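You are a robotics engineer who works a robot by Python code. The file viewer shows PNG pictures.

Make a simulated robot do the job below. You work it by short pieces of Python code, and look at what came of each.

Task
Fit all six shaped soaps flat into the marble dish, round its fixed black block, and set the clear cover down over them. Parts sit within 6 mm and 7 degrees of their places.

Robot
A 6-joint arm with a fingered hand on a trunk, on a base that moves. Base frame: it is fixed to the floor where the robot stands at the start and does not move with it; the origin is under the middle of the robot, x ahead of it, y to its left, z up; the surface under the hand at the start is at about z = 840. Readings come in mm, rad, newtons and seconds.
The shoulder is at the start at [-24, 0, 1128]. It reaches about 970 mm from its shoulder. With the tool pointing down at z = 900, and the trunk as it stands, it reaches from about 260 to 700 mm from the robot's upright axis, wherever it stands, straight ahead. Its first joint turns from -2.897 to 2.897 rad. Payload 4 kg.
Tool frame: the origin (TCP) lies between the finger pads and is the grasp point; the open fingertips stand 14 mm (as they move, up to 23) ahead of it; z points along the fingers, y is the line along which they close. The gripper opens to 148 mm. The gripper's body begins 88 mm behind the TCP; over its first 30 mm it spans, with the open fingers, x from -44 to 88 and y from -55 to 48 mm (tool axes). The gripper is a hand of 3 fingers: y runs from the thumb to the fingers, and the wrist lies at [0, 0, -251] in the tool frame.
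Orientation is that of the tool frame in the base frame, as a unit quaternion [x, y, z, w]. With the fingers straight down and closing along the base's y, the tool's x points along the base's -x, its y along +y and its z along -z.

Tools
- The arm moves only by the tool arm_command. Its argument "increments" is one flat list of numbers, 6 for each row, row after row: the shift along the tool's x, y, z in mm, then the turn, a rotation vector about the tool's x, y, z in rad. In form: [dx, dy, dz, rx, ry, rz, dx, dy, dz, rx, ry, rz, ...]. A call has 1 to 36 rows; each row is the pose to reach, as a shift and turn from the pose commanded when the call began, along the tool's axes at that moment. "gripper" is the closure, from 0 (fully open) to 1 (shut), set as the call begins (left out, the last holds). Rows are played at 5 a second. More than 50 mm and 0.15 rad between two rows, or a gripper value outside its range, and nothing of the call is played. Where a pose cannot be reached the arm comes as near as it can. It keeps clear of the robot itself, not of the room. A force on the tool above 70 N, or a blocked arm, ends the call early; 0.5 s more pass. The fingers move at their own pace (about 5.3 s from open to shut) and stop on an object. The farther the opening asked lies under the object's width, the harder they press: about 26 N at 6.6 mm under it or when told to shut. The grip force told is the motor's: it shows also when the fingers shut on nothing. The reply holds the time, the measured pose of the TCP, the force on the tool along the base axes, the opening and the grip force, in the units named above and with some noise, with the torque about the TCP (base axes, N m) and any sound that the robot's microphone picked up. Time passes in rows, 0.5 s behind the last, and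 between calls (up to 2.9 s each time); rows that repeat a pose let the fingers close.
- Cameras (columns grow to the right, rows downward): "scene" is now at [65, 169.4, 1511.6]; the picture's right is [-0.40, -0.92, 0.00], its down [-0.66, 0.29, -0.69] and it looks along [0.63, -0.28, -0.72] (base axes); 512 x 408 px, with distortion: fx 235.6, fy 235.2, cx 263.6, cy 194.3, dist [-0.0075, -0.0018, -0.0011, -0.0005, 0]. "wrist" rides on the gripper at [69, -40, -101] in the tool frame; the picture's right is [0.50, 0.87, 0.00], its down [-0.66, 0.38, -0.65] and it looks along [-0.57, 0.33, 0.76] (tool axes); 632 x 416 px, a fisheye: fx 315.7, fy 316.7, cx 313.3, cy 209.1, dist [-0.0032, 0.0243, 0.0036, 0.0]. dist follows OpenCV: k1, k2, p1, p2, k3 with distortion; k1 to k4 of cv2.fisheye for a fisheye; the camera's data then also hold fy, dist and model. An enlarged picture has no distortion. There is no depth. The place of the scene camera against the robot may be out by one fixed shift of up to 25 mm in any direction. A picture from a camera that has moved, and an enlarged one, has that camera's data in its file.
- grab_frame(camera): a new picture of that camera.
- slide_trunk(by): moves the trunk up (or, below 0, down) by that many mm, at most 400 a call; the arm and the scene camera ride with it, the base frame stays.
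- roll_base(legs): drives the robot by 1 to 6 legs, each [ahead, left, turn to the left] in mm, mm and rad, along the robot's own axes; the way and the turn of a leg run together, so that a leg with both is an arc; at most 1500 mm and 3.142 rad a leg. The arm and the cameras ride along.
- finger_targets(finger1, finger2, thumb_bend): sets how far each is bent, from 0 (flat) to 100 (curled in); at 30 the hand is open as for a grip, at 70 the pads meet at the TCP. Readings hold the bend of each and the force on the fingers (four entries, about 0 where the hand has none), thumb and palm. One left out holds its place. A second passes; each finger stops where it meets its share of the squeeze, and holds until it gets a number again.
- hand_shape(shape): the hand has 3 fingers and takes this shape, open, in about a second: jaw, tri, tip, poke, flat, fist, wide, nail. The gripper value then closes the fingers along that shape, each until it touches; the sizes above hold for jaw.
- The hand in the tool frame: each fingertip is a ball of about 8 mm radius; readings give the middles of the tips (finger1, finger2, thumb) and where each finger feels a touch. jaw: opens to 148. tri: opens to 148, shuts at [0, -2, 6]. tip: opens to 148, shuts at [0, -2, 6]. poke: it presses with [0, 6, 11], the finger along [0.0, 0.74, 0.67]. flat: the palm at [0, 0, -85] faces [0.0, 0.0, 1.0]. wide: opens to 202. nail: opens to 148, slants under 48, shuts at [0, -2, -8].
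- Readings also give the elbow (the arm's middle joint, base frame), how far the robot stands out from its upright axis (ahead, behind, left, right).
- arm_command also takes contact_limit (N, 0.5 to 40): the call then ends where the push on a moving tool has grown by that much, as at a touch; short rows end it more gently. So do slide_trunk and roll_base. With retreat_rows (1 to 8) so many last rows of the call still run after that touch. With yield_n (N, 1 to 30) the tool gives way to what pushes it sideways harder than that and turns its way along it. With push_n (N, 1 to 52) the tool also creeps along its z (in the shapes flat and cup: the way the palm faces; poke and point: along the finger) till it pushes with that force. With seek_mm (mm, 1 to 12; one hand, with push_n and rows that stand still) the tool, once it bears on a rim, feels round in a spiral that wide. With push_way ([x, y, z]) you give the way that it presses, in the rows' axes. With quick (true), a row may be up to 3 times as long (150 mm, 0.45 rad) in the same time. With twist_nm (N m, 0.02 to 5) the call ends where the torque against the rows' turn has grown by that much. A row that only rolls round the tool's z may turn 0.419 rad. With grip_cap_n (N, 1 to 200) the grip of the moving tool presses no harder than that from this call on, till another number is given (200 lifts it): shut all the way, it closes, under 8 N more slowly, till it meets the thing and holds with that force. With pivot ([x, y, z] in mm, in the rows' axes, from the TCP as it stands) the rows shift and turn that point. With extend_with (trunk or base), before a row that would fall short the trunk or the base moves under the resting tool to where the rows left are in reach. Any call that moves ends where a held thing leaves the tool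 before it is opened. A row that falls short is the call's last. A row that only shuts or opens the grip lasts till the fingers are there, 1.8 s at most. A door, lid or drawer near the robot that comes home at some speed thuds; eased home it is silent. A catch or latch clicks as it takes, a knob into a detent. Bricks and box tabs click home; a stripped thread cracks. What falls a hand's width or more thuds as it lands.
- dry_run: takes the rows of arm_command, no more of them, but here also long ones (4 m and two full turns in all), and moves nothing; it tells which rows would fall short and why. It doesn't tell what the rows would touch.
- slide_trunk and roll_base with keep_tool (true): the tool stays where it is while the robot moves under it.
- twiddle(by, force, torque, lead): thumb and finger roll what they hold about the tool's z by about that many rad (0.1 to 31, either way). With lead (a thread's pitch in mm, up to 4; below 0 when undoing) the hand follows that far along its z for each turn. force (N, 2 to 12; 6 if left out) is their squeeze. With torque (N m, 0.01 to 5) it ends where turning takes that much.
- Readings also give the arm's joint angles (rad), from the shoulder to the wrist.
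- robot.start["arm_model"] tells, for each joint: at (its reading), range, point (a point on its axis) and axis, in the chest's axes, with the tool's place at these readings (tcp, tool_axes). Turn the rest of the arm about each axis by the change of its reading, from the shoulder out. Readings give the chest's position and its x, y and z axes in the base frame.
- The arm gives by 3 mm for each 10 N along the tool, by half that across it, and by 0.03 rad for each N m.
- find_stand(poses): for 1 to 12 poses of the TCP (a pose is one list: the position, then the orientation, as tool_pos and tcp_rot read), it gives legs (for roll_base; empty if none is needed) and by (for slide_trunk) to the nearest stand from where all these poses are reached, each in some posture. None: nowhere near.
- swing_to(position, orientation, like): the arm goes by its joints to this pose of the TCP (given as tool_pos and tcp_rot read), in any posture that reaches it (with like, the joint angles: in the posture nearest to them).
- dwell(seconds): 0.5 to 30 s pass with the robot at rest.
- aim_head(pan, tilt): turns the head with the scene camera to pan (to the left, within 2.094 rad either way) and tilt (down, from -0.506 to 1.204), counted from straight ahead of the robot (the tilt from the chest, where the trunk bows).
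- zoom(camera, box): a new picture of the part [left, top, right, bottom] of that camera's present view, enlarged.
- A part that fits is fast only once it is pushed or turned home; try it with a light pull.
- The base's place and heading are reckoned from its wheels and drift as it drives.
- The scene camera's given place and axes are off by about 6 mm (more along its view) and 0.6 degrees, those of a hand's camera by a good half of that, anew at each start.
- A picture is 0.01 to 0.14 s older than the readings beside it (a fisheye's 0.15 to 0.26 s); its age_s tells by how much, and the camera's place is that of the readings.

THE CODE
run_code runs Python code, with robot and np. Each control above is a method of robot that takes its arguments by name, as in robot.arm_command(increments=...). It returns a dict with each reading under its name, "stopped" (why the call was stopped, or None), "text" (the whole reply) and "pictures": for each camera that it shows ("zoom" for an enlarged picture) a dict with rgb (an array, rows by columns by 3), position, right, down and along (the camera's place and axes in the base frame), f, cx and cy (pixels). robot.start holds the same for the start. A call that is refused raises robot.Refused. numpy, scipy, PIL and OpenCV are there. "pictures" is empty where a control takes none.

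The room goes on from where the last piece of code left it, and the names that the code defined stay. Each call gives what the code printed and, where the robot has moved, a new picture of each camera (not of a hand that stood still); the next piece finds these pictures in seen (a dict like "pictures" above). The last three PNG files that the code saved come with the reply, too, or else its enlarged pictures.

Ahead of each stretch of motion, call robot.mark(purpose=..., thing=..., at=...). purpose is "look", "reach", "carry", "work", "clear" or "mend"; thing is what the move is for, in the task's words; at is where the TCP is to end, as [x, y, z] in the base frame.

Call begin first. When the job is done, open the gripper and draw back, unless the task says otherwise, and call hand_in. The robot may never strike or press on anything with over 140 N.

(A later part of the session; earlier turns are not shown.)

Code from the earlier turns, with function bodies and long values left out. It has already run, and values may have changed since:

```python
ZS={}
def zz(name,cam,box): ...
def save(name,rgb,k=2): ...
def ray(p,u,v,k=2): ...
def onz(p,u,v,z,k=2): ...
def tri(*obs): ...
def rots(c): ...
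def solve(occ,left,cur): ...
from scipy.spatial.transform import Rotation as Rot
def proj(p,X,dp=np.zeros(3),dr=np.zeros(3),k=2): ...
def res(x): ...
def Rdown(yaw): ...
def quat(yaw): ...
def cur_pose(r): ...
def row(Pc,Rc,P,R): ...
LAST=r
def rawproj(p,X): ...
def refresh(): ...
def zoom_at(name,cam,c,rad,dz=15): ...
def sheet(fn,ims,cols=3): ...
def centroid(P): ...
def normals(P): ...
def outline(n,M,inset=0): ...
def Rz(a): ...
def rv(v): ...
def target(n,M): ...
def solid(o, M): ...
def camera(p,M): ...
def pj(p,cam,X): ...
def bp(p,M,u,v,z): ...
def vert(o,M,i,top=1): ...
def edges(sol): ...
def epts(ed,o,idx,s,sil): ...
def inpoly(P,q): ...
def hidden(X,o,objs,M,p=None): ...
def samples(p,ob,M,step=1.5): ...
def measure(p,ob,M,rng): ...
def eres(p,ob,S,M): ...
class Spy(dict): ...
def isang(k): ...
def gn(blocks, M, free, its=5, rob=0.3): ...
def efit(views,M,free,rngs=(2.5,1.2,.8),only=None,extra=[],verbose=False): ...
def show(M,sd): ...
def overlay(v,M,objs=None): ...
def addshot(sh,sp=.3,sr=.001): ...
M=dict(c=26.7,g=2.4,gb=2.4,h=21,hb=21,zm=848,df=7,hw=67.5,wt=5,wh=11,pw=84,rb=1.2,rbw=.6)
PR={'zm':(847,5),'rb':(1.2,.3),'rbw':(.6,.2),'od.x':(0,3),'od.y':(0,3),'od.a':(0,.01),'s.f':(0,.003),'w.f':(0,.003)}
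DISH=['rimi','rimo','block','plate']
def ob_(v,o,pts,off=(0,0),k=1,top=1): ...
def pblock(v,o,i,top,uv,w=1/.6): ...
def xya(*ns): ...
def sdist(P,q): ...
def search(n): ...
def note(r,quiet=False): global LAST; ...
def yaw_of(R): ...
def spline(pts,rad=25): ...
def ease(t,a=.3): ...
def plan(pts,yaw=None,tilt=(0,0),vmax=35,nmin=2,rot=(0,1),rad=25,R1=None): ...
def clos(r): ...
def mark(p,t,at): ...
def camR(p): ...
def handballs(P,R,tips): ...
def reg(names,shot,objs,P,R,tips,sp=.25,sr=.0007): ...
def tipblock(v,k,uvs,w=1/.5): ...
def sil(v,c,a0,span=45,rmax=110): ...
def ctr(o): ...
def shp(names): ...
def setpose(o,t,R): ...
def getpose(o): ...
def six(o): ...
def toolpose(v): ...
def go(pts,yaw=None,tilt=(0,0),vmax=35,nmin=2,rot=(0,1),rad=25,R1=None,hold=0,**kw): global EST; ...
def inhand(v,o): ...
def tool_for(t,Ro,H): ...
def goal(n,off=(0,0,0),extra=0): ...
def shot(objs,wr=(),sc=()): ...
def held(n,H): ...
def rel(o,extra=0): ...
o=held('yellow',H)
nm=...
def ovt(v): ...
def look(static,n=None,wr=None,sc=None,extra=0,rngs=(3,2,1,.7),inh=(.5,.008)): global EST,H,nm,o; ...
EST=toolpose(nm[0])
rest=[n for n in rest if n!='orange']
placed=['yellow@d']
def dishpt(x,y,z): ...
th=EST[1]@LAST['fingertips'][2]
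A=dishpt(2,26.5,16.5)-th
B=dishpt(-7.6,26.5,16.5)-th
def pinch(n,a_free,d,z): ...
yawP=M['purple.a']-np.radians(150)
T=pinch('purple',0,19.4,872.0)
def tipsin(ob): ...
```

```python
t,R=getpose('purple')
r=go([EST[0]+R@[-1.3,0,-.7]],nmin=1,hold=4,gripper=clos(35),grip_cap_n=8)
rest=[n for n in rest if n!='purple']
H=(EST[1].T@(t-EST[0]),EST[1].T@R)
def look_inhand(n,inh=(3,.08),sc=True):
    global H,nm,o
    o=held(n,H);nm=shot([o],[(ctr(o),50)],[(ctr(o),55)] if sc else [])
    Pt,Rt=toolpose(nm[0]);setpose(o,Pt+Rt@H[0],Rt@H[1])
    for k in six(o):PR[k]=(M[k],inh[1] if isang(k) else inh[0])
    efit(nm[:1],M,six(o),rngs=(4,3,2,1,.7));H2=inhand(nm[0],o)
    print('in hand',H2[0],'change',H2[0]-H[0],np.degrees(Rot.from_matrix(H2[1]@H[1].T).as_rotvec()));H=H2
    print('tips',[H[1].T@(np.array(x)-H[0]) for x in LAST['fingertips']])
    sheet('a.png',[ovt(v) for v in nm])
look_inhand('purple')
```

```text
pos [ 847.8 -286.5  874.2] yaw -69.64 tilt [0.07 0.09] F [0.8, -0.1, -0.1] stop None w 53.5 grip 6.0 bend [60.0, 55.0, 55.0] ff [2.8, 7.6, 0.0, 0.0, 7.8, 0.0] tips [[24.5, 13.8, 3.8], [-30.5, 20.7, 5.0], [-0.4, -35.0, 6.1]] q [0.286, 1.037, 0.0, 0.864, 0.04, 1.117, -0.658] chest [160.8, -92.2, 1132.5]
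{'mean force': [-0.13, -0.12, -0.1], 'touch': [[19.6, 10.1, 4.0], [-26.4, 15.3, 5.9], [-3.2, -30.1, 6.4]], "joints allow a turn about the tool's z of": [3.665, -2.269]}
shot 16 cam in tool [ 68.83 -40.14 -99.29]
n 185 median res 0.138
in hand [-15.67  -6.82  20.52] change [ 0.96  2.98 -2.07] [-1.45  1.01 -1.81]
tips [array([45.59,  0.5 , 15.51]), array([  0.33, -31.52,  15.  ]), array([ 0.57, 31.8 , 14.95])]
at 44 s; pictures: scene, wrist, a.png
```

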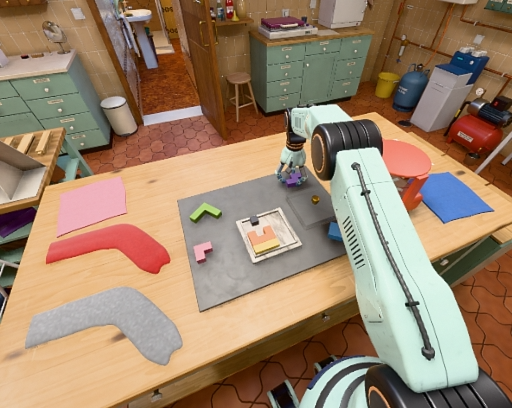

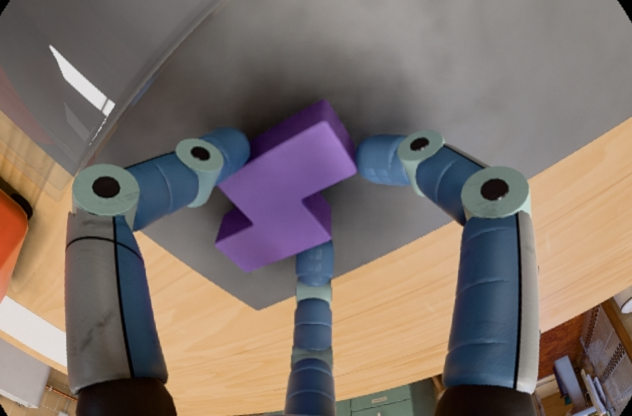

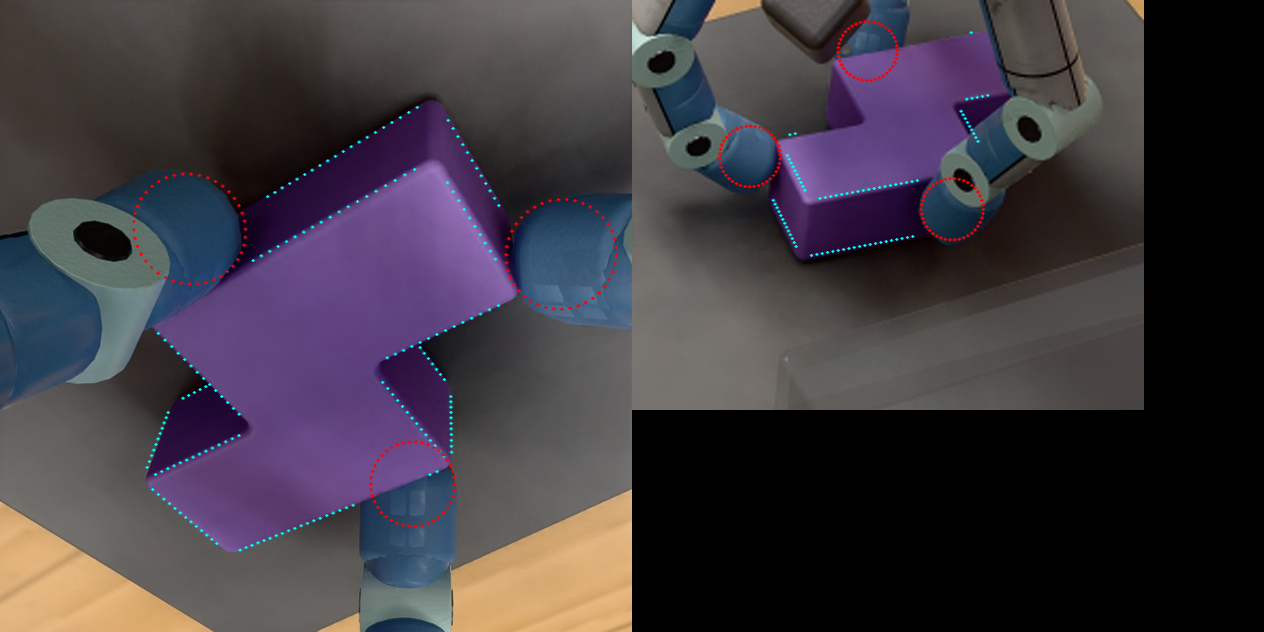

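```python
T,RT=tool_for(*goal('purple',(-.3,.2,28)),H)
mark('carry','purple soap',T)
r=go([EST[0]+[0,0,58],T+[0,0,18],T],R1=RT,rot=(.18,.95),rad=22,vmax=32)
look(DISH+rest+placed,'purple',['rimo','blue','orange@d',(ctr('block'),35)],['rimo'],inh=(3,.1),rngs=(6,4,2,1,.7))
print('tips',[H[1].T@(np.array(x)-H[0]) for x in LAST['fingertips']])
```

```text
pos [707.6 -63.7 907.8] yaw -153.05 tilt [-1.22  0.65] F [0.1, 0.2, -0.9] stop None w 53.2 grip 2.9 bend [59.0, 55.0, 55.0] ff [1.0, 6.2, 0.1, 0.0, 6.2, 0.0] tips [[24.5, 13.8, 3.8], [-30.7, 19.0, 5.9], [-0.4, -35.0, 6.1]] q [-0.052, 0.555, 0.0, 1.737, 0.009, 0.742, 1.145] chest [160.8, -92.1, 1132.5]
{'touch': [[19.0, 10.7, 3.5], [-27.3, 14.3, 6.0], [-2.8, -29.6, 5.9]], "joints allow a turn about the tool's z of": [1.745, -4.014]}
shot 17 cam in tool [  68.35  -39.46 -101.89]
n 1752 median res 0.123
w17.rx 0.08(0.05); w17.ry -0.20(0.07); w17.rz 0.40(0.03); w17.x 3.06(0.20); w17.y 3.26(0.13); w17.z -4.17(0.23)
true-expected [-0.75  0.17 -3.55] [-0.25 -0.52  0.51]
purple@h17 offset [-0.86  0.11 24.29] rot [-0.23 -0.53  0.51]
n 924 median res 0.124
purple@h17 offset [-0.97  1.07 24.46] rot [ 0.09 -0.08 -0.89]
tips [array([45.56,  0.75, 15.7 ]), array([  0.08, -30.98,  14.15]), array([-0.2 , 30.94, 14.6 ])]
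at 48 s; pictures: scene, wrist, a.png
```

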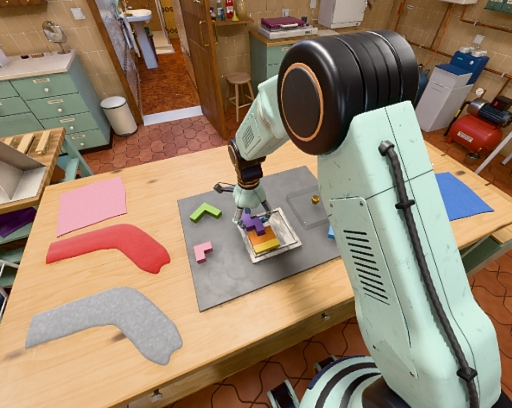

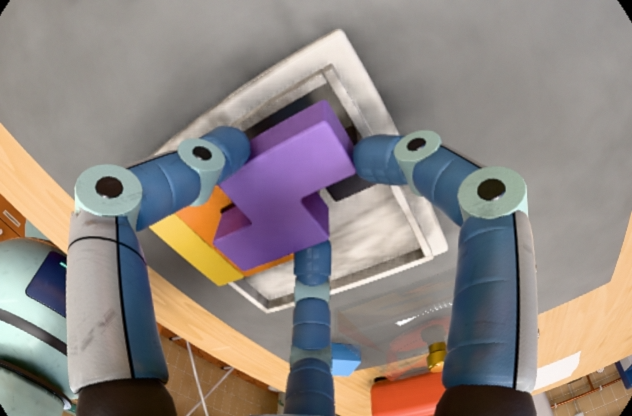

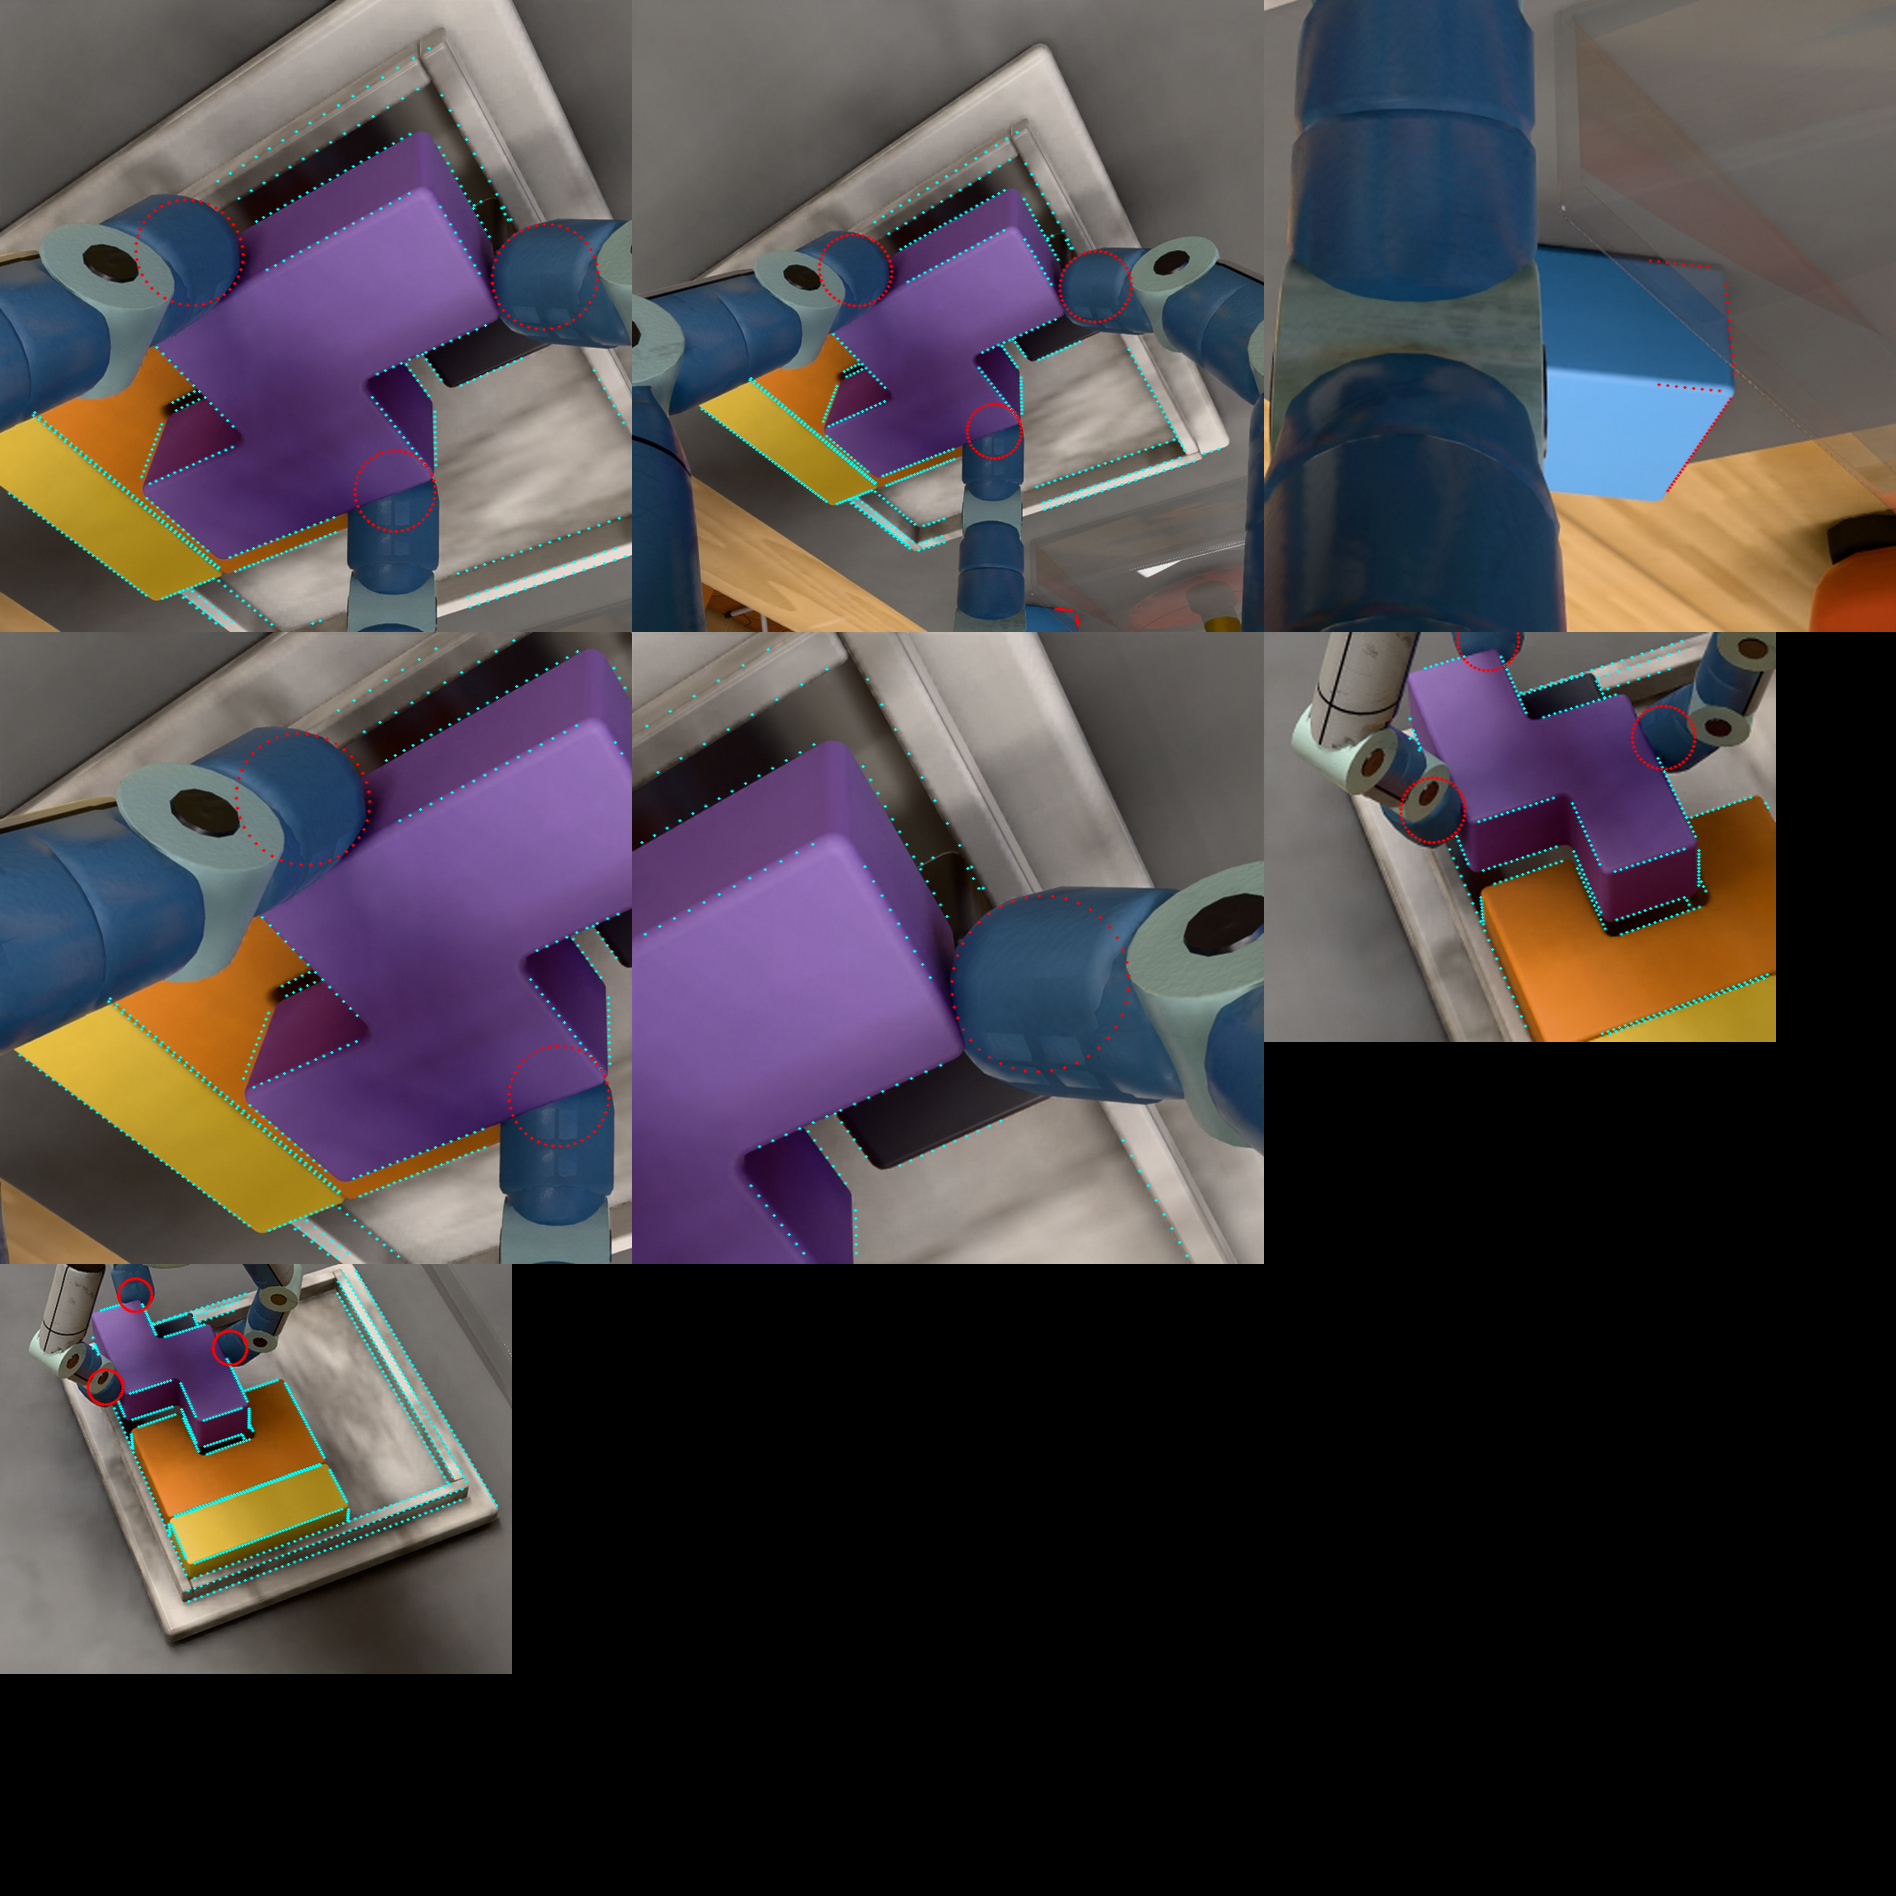

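```python
def rows_to(poses,**kw):
    global EST
    inc=[float(x) for P,R in poses for x in row(EST[0],EST[1],P,R)]
    Pa,Ra=cur_pose(LAST);r=note(robot.arm_command(increments=inc,**kw));Pb,Rb=cur_pose(r)
    EST=(EST[0]+Pb-Pa,Rb@Ra.T@EST[1]) if r['stopped'] else poses[-1]
    return r
def insert(n,offs,extra=0,**kw):
    poses=[tool_for(*goal(n,x,extra),H) for x in offs];mark('carry',n+' soap',poses[-1][0]);return rows_to(poses,**kw)
r=insert('purple',[(-.7,.3,24),(-.6,.2,22.8),(-.6,.2,20.5),(-.5,.2,17),(-.3,.2,13),(-.2,.2,10),(.2,.4,7.5),(.4,.5,5.5),(.4,.5,3.8),(.4,.5,2.5)],contact_limit=3)
look(DISH+rest+placed,'purple',['rimo','orange@d'],['rimo'],inh=(1,.03))
```

```text
pos [708.4 -64.7 886.8] yaw -152.35 tilt [-1.22  0.64] F [0.3, -0.6, 0.0] stop None w 56.1 grip 7.3 bend [57.0, 54.0, 55.0] ff [0.0, 2.6, 0.0, 0.1, 2.6, 0.0] tips [[29.5, 17.0, 5.1], [-32.5, 19.3, 6.3], [0.3, -35.4, 6.4]] q [-0.052, 0.597, 0.0, 1.735, 0.009, 0.7, 1.127] chest [160.8, -92.2, 1132.5]
{'touch': [None, [-29.0, 13.3, 6.1], [-3.1, -31.5, 6.0]], "joints allow a turn about the tool's z of": [1.745, -4.014]}
shot 18 cam in tool [  68.73  -39.88 -100.38]
n 1870 median res 0.121
w18.rx -0.19(0.05); w18.ry -0.01(0.07); w18.rz 0.37(0.05); w18.x 3.72(0.16); w18.y 3.32(0.15); w18.z -4.67(0.24)
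true-expected [ 0.05 -0.57 -0.63] [-0.14  0.06 -0.11]
purple@h18 offset [ 0.45 -0.09  1.89] rot [-0.14  0.06 -0.11]
n 591 median res 0.123
purple@h18 offset [-0.67  0.16  1.46] rot [ 0.04  1.56 -1.12]
at 51 s; pictures: scene, wrist, a.png
```

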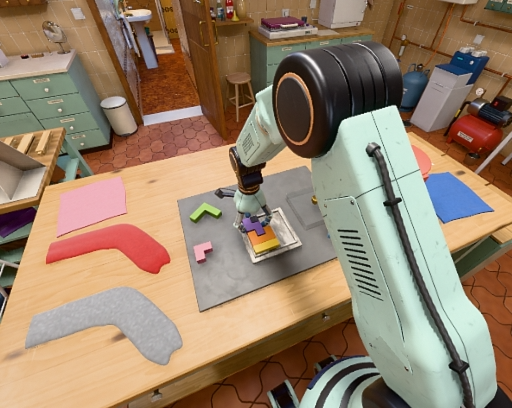

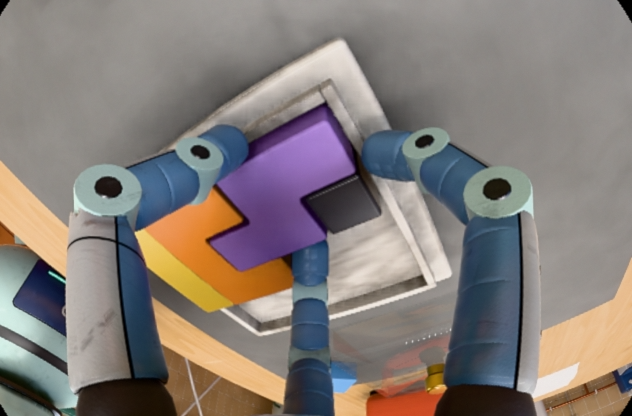

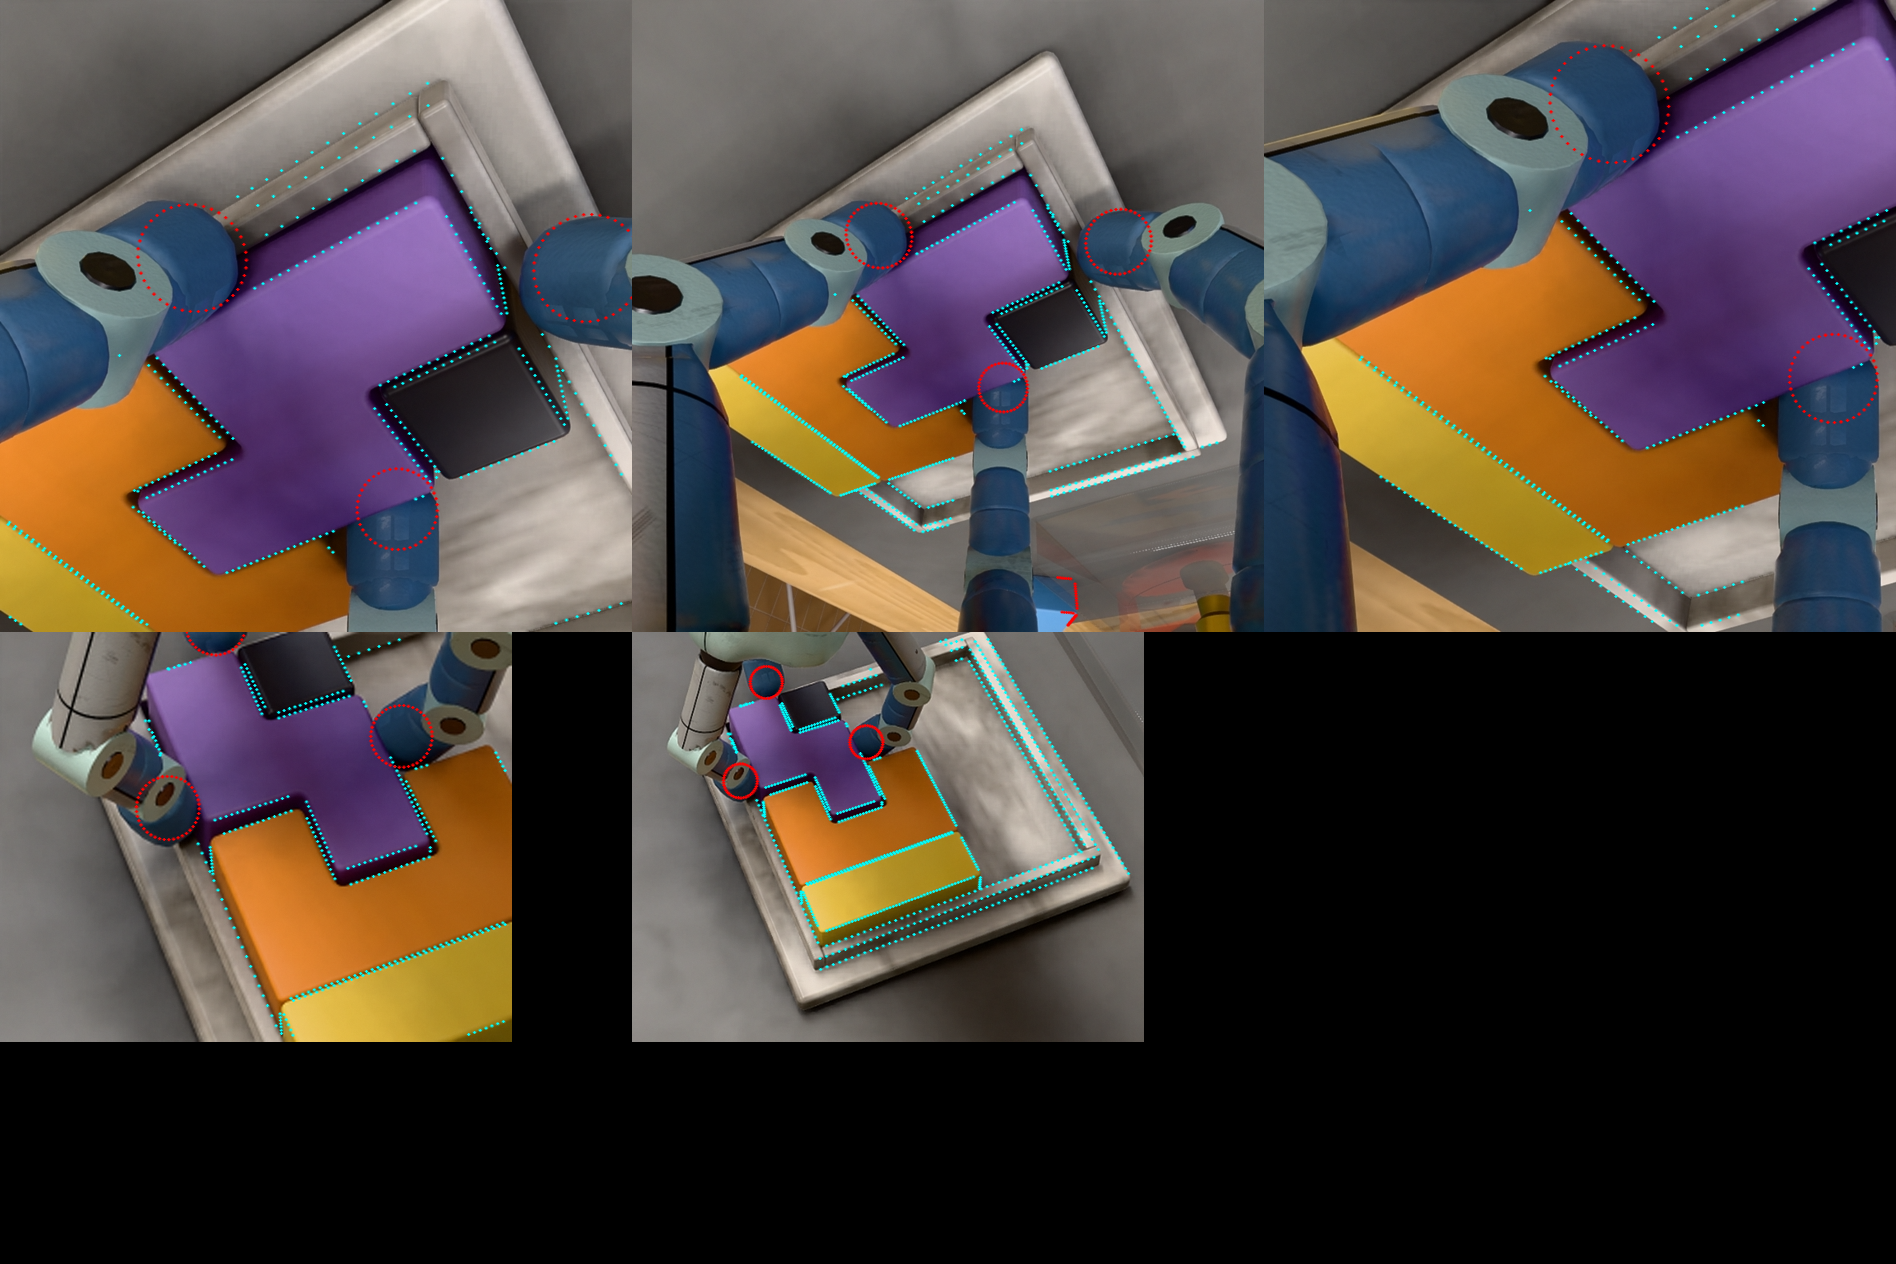

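```python
def release(n,rr):
    mark('clear',n,EST[0])
    r=note(robot.arm_command(increments=[0]*6,gripper=clos(rr)))
    if max(r['finger forces'])>.6:r=note(robot.dwell(seconds=.5))
    return max(r['finger forces'])<.6
if release('purple soap',42):
    yawB=M['blue.a']-np.radians(120);T=pinch('blue',-np.pi/2,19.2,872.0)
    mark('reach','blue soap',T)
    r=go([EST[0]+[0,0,38],T+[0,0,50],T+[0,0,24]],yawB,rot=(.2,1),rad=20,vmax=40)
    look(DISH+rest+placed,None,['blue'],['rimo'],rngs=(6,4,2,1,.7))
    setpose('purple@d',*goal('purple',(-1,.2,0)));placed.append('purple@d')
    for v in nm:ZS[v]['objs'].append('purple@d')
    tipsin('blue');sheet('a.png',[ovt(v) for v in nm])
```

```text
pos [708.4 -64.7 887.1] yaw -152.35 tilt [-1.22  0.64] F [0.8, -0.4, 0.3] stop None w 67.1 grip 0.0 bend [53.0, 51.0, 52.0] ff [0.0, 0.1, 0.0, 0.0, 0.1, 0.0] tips [[35.1, 19.9, 5.3], [-36.6, 21.0, 6.4], [-0.1, -40.9, 6.8]] q [-0.052, 0.597, 0.0, 1.735, 0.009, 0.7, 1.127] chest [160.7, -92.2, 1132.5]
{'mean force': [0.05, -0.05, -0.57], "joints allow a turn about the tool's z of": [1.745, -4.014]}
pos [ 561.4 -323.4  900.8] yaw -162.75 tilt [-0.39  0.29] F [-0.6, -0.4, 0.8] stop None w 67.6 grip 0.0 bend [52.0, 51.0, 52.0] ff [0.1, 0.0, 0.0, 0.0, 0.0, 0.1] tips [[35.6, 20.5, 5.6], [-36.6, 21.0, 6.4], [-0.1, -40.9, 6.8]] q [0.559, 0.443, 0.0, 2.047, 0.133, 0.553, 0.599] chest [160.6, -92.2, 1132.5]
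{"joints allow a turn about the tool's z of": [2.269, -3.491]}
shot 19 cam in tool [ 69.09 -40.32 -98.78]
n 1018 median res 0.111
w19.rx 0.09(0.26); w19.ry -0.15(0.26); w19.rz 0.17(0.20); w19.x 5.49(0.65); w19.y 0.39(0.66); w19.z -2.83(0.42)
true-expected [-0.17 -0.33  0.64] [0.45 0.25 0.1 ]
tips in blue [array([35.57,  1.1 , 41.48]), array([  0.01, -61.73,  40.8 ]), array([-35.46,   0.76,  40.88])]
at 55 s; pictures: scene, wrist, a.png
```

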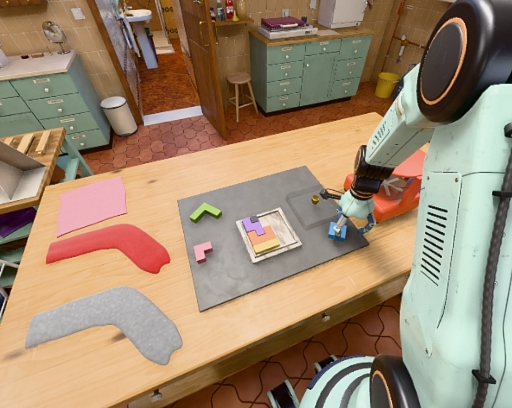

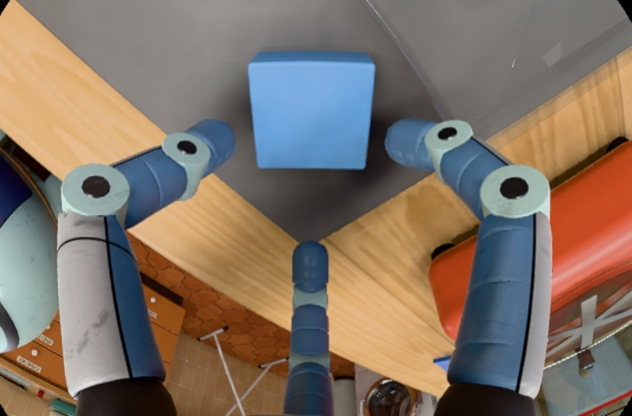

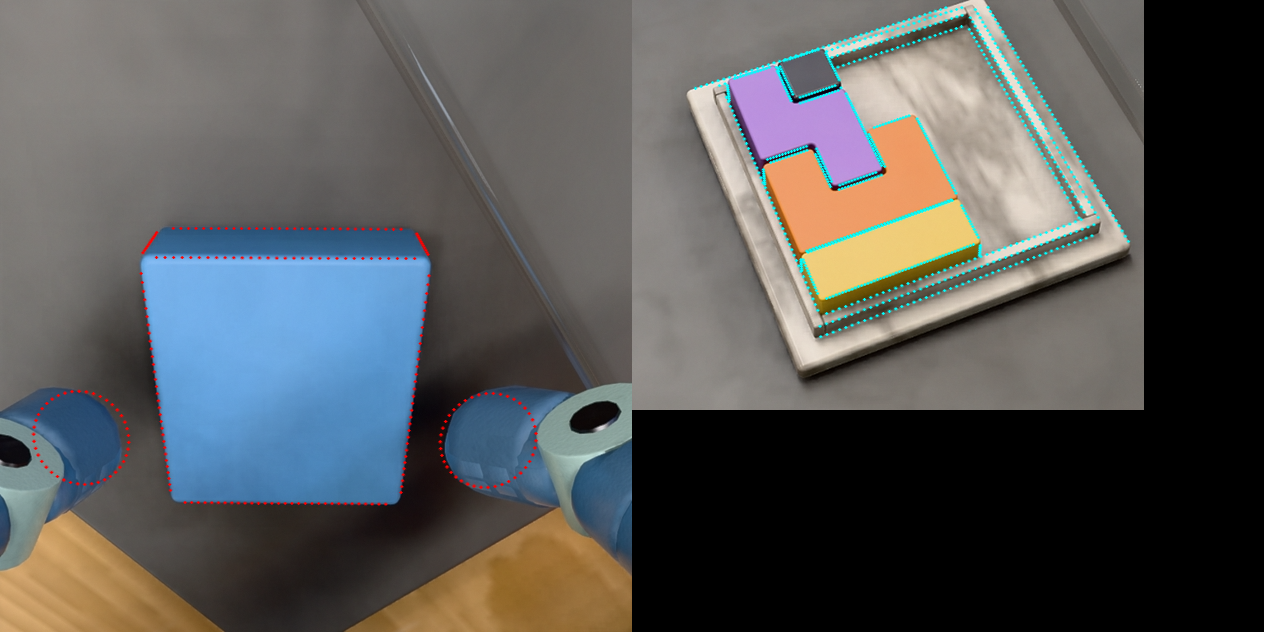

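```python
efit(nm,M,xya('purple@d','orange@d'),only=['purple@d','orange@d'],rngs=(1,.7,.5));rel('purple@d');rel('orange@d')
T=pinch('blue',-np.pi/2,19.2,871.5)
mark('reach','blue soap',T)
r=go([T+[0,0,14],T],yawB,nmin=6,rad=8,contact_limit=5,gripper=clos(44.5))
look(DISH+rest+placed,None,['blue'],[],rngs=(4,2,1,.7));tipsin('blue')
t,R=getpose('blue');zt=(EST[0]+EST[1]@LAST['fingertips'][2]-t)[2]
if not r['stopped'] and 13<zt<18.5:
    r=note(robot.arm_command(increments=[0]*6,gripper=clos(34.5),grip_cap_n=8))
    rest=[n for n in rest if n!='blue'];H=(EST[1].T@(t-EST[0]),EST[1].T@R)
    look_inhand('blue')
```

```text
n 283 median res 0.080
purple@d offset [-0.3  -0.02  0.  ] rot [ 0.    0.   -0.26]
orange@d offset [-1.55  0.37  0.  ] rot [ 0.    0.   -0.18]
pos [ 561.5 -322.4  878. ] yaw -163.09 tilt [ 0.03 -0.23] F [-1.1, -0.3, 1.8] stop stopped in row 6: the force on the tool changed by as much as was asked; the commanded pose now lies on the row's line, as far along as the tool got w 72.3 grip 0.0 bend [51.0, 50.0, 50.0] ff [1.0, 0.1, 0.1, 0.0, 0.1, 0.0] tips [[37.3, 22.0, 6.4], [-37.7, 22.5, 5.9], [-0.1, -44.3, 6.1]] q [0.553, 0.485, 0.0, 2.059, 0.14, 0.485, 0.599] chest [160.6, -92.2, 1132.5]
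{'touch': [[54.4, 30.5, -3.9], None, None], "joints allow a turn about the tool's z of": [2.269, -3.491], 'stopped in row 6': "the force on the tool changed by as much as was asked; the commanded pose now lies on the row's line, as far along as the tool got"}
shot 20 cam in tool [  68.09  -39.51 -100.4 ]
n 177 median res 0.139
w20.rx 0.10(0.26); w20.ry -0.14(0.26); w20.rz 0.17(0.21); w20.x 5.85(0.56); w20.y 0.52(0.57); w20.z -3.62(0.38)
true-expected [-0.16 -0.96  0.74] [-0.04 -0.13 -0.04]
tips in blue [array([37.87,  1.56, 19.11]), array([  0.49, -63.46,  19.27]), array([-38.25,   2.69,  19.02])]
at 57 s; pictures: scene, wrist, a.png
```

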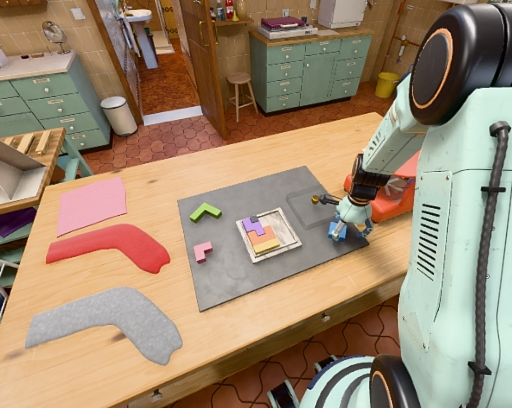

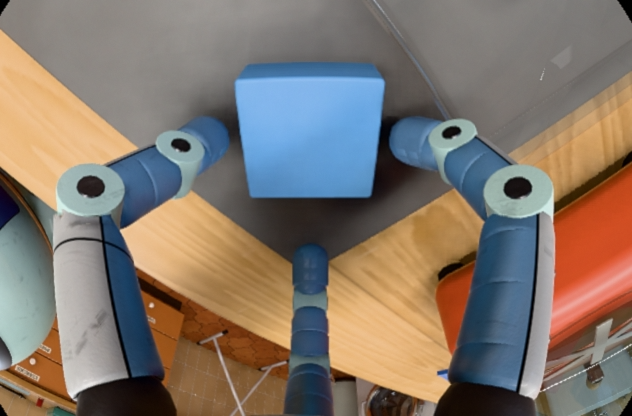

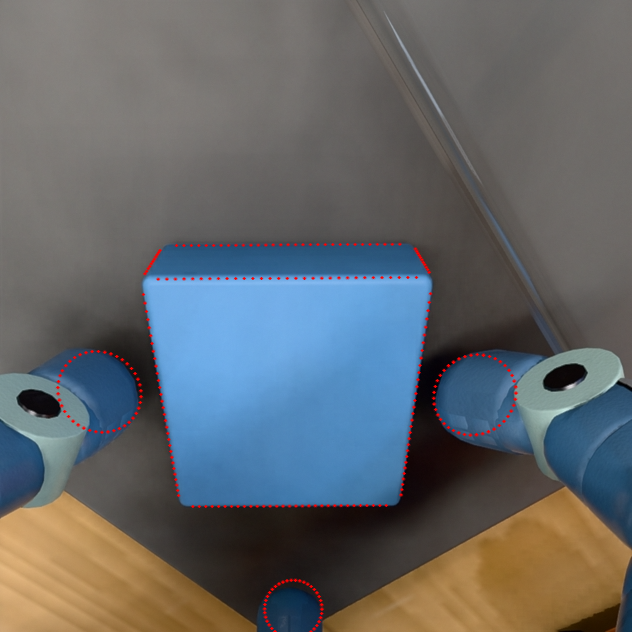

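```python
r=go([EST[0]+[-1.2,-.4,-2.6]],nmin=2,contact_limit=5,gripper=clos(41))
look(DISH+rest+placed,None,['blue'],[],rngs=(4,2,1,.7));tipsin('blue')
t,R=getpose('blue');zt=(EST[0]+EST[1]@LAST['fingertips'][2]-t)[2]
if not r['stopped'] and 13<zt<18.5:
    r=note(robot.arm_command(increments=[0]*6,gripper=clos(34.5),grip_cap_n=8))
    rest=[n for n in rest if n!='blue'];H=(EST[1].T@(t-EST[0]),EST[1].T@R)
    look_inhand('blue')
```

```text
pos [ 559.9 -323.3  876.3] yaw -163.09 tilt [ 0.02 -0.11] F [-0.4, 0.7, -0.1] stop None w 65.1 grip 0.1 bend [52.0, 53.0, 52.0] ff [0.0, 0.0, 0.0, 0.0, 0.1, 0.1] tips [[34.7, 19.9, 5.9], [-34.0, 18.9, 5.2], [0.4, -40.8, 6.1]] q [0.557, 0.489, 0.0, 2.066, 0.141, 0.48, 0.593] chest [160.7, -92.3, 1132.5]
{"joints allow a turn about the tool's z of": [2.443, -3.491]}
shot 21 cam in tool [ 68.59 -41.24 -99.7 ]
n 151 median res 0.368
w21.rx 0.10(0.27); w21.ry -0.15(0.27); w21.rz 0.28(0.26); w21.x 8.74(0.57); w21.y 0.87(0.57); w21.z -2.92(0.47)
true-expected [2.31 1.3  1.19] [-0.04  0.15  0.08]
tips in blue [array([34.91,  1.83, 18.08]), array([ -0.51, -57.05,  18.65]), array([-34.81,   2.71,  17.62])]
pos [ 559.9 -323.2  876.1] yaw -163.09 tilt [-0.1  -0.13] F [-0.5, -1.2, 0.4] stop None w 51.0 grip 4.8 bend [56.0, 63.0, 55.0] ff [8.2, 0.0, 0.0, 0.0, 8.4, 0.1] tips [[29.3, 19.9, 5.8], [-19.2, 10.7, 2.7], [-0.3, -34.4, 6.3]] q [0.557, 0.489, 0.0, 2.066, 0.141, 0.478, 0.595] chest [160.8, -92.2, 1132.5]
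{'mean force': [0.26, -0.01, 0.11], 'touch': [[27.2, 15.2, 6.4], None, [1.6, -29.9, 5.8]], "joints allow a turn about the tool's z of": [2.443, -3.491]}
shot 22 cam in tool [ 68.49 -41.24 -99.83]
n 151 median res 0.115
in hand [13.73 -8.02 22.89] change [-1.8   1.39 -0.96] [-1.05 -1.16  6.12]
tips [array([31.9 ,  2.38, 17.05]), array([  3.73, -38.22,  19.17]), array([-29.75,  -2.49,  16.63])]
at 59 s; pictures: scene, wrist, a.png
```

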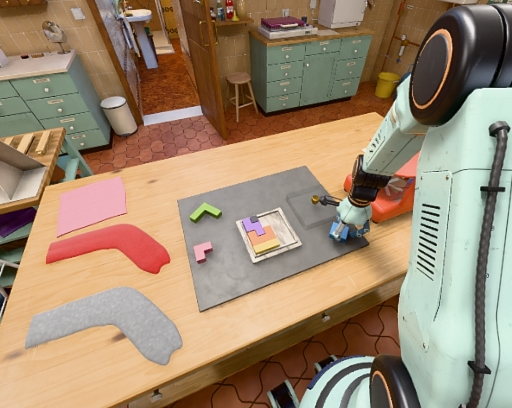

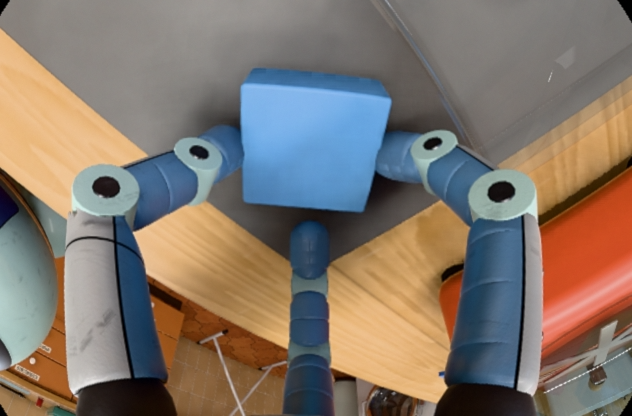

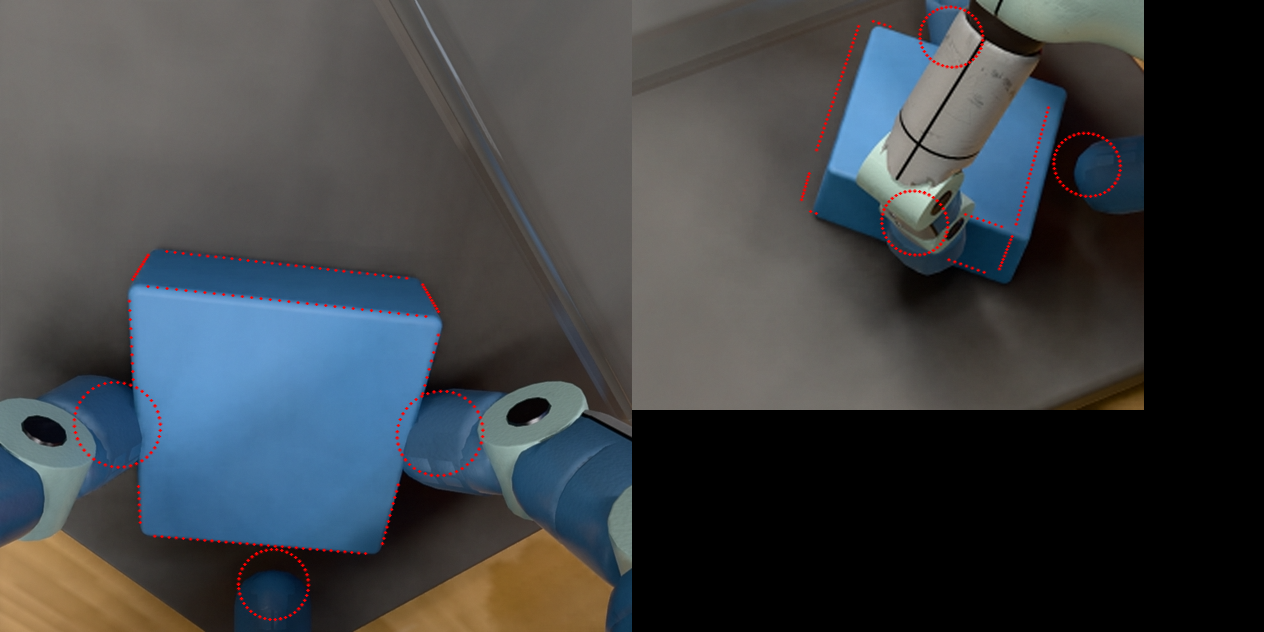

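```python
EST=(EST[0]-[2.3,1.3,1.0],EST[1])
T,RT=tool_for(*goal('blue',(4,-3,29)),H)
mark('carry','blue soap',T)
r=go([EST[0]+[0,0,58],T+[0,0,17],T],R1=RT,rot=(.2,.95),rad=20,vmax=32)
look(DISH+rest+placed,'blue',['rimo','orange@d','yellow@d'],['rimo'],inh=(3,.1),rngs=(6,4,2,1,.7))
print('tips',[H[1].T@(np.array(x)-H[0]) for x in LAST['fingertips']])
```

```text
pos [ 627.5 -159.2  914.9] yaw -115.82 tilt [-0.5   1.44] F [-0.5, -0.8, -0.9] stop None w 54.5 grip 5.0 bend [54.0, 58.0, 55.0] ff [3.2, 0.0, 0.0, 0.0, 3.1, 0.1] tips [[32.5, 19.6, 6.1], [-25.7, 15.0, 4.5], [0.3, -35.5, 6.0]] q [0.166, 0.403, 0.0, 2.023, 0.08, 0.602, 0.218] chest [160.7, -92.2, 1132.5]
{'touch': [[28.8, 13.0, 6.4], None, [3.5, -30.8, 5.9]], "joints allow a turn about the tool's z of": [2.793, -3.142]}
shot 23 cam in tool [  68.34  -40.29 -100.89]
n 2318 median res 0.119
w23.rx 0.15(0.10); w23.ry 0.22(0.07); w23.rz 0.29(0.05); w23.x 4.02(0.19); w23.y 2.61(0.25); w23.z -4.04(0.11)
true-expected [-1.02  1.35 -0.77] [ 0.11  0.56 -0.22]
blue@h23 offset [ 2.79 -1.63 28.28] rot [ 0.09  0.56 -0.22]
n 729 median res 0.119
blue@h23 offset [ 2.7  -0.12 27.67] rot [0.44 0.7  2.84]
tips [array([33.14,  2.26, 17.5 ]), array([  2.51, -47.46,  18.06]), array([-30.58,  -1.27,  17.51])]
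at 62 s; pictures: scene, wrist, a.png
```

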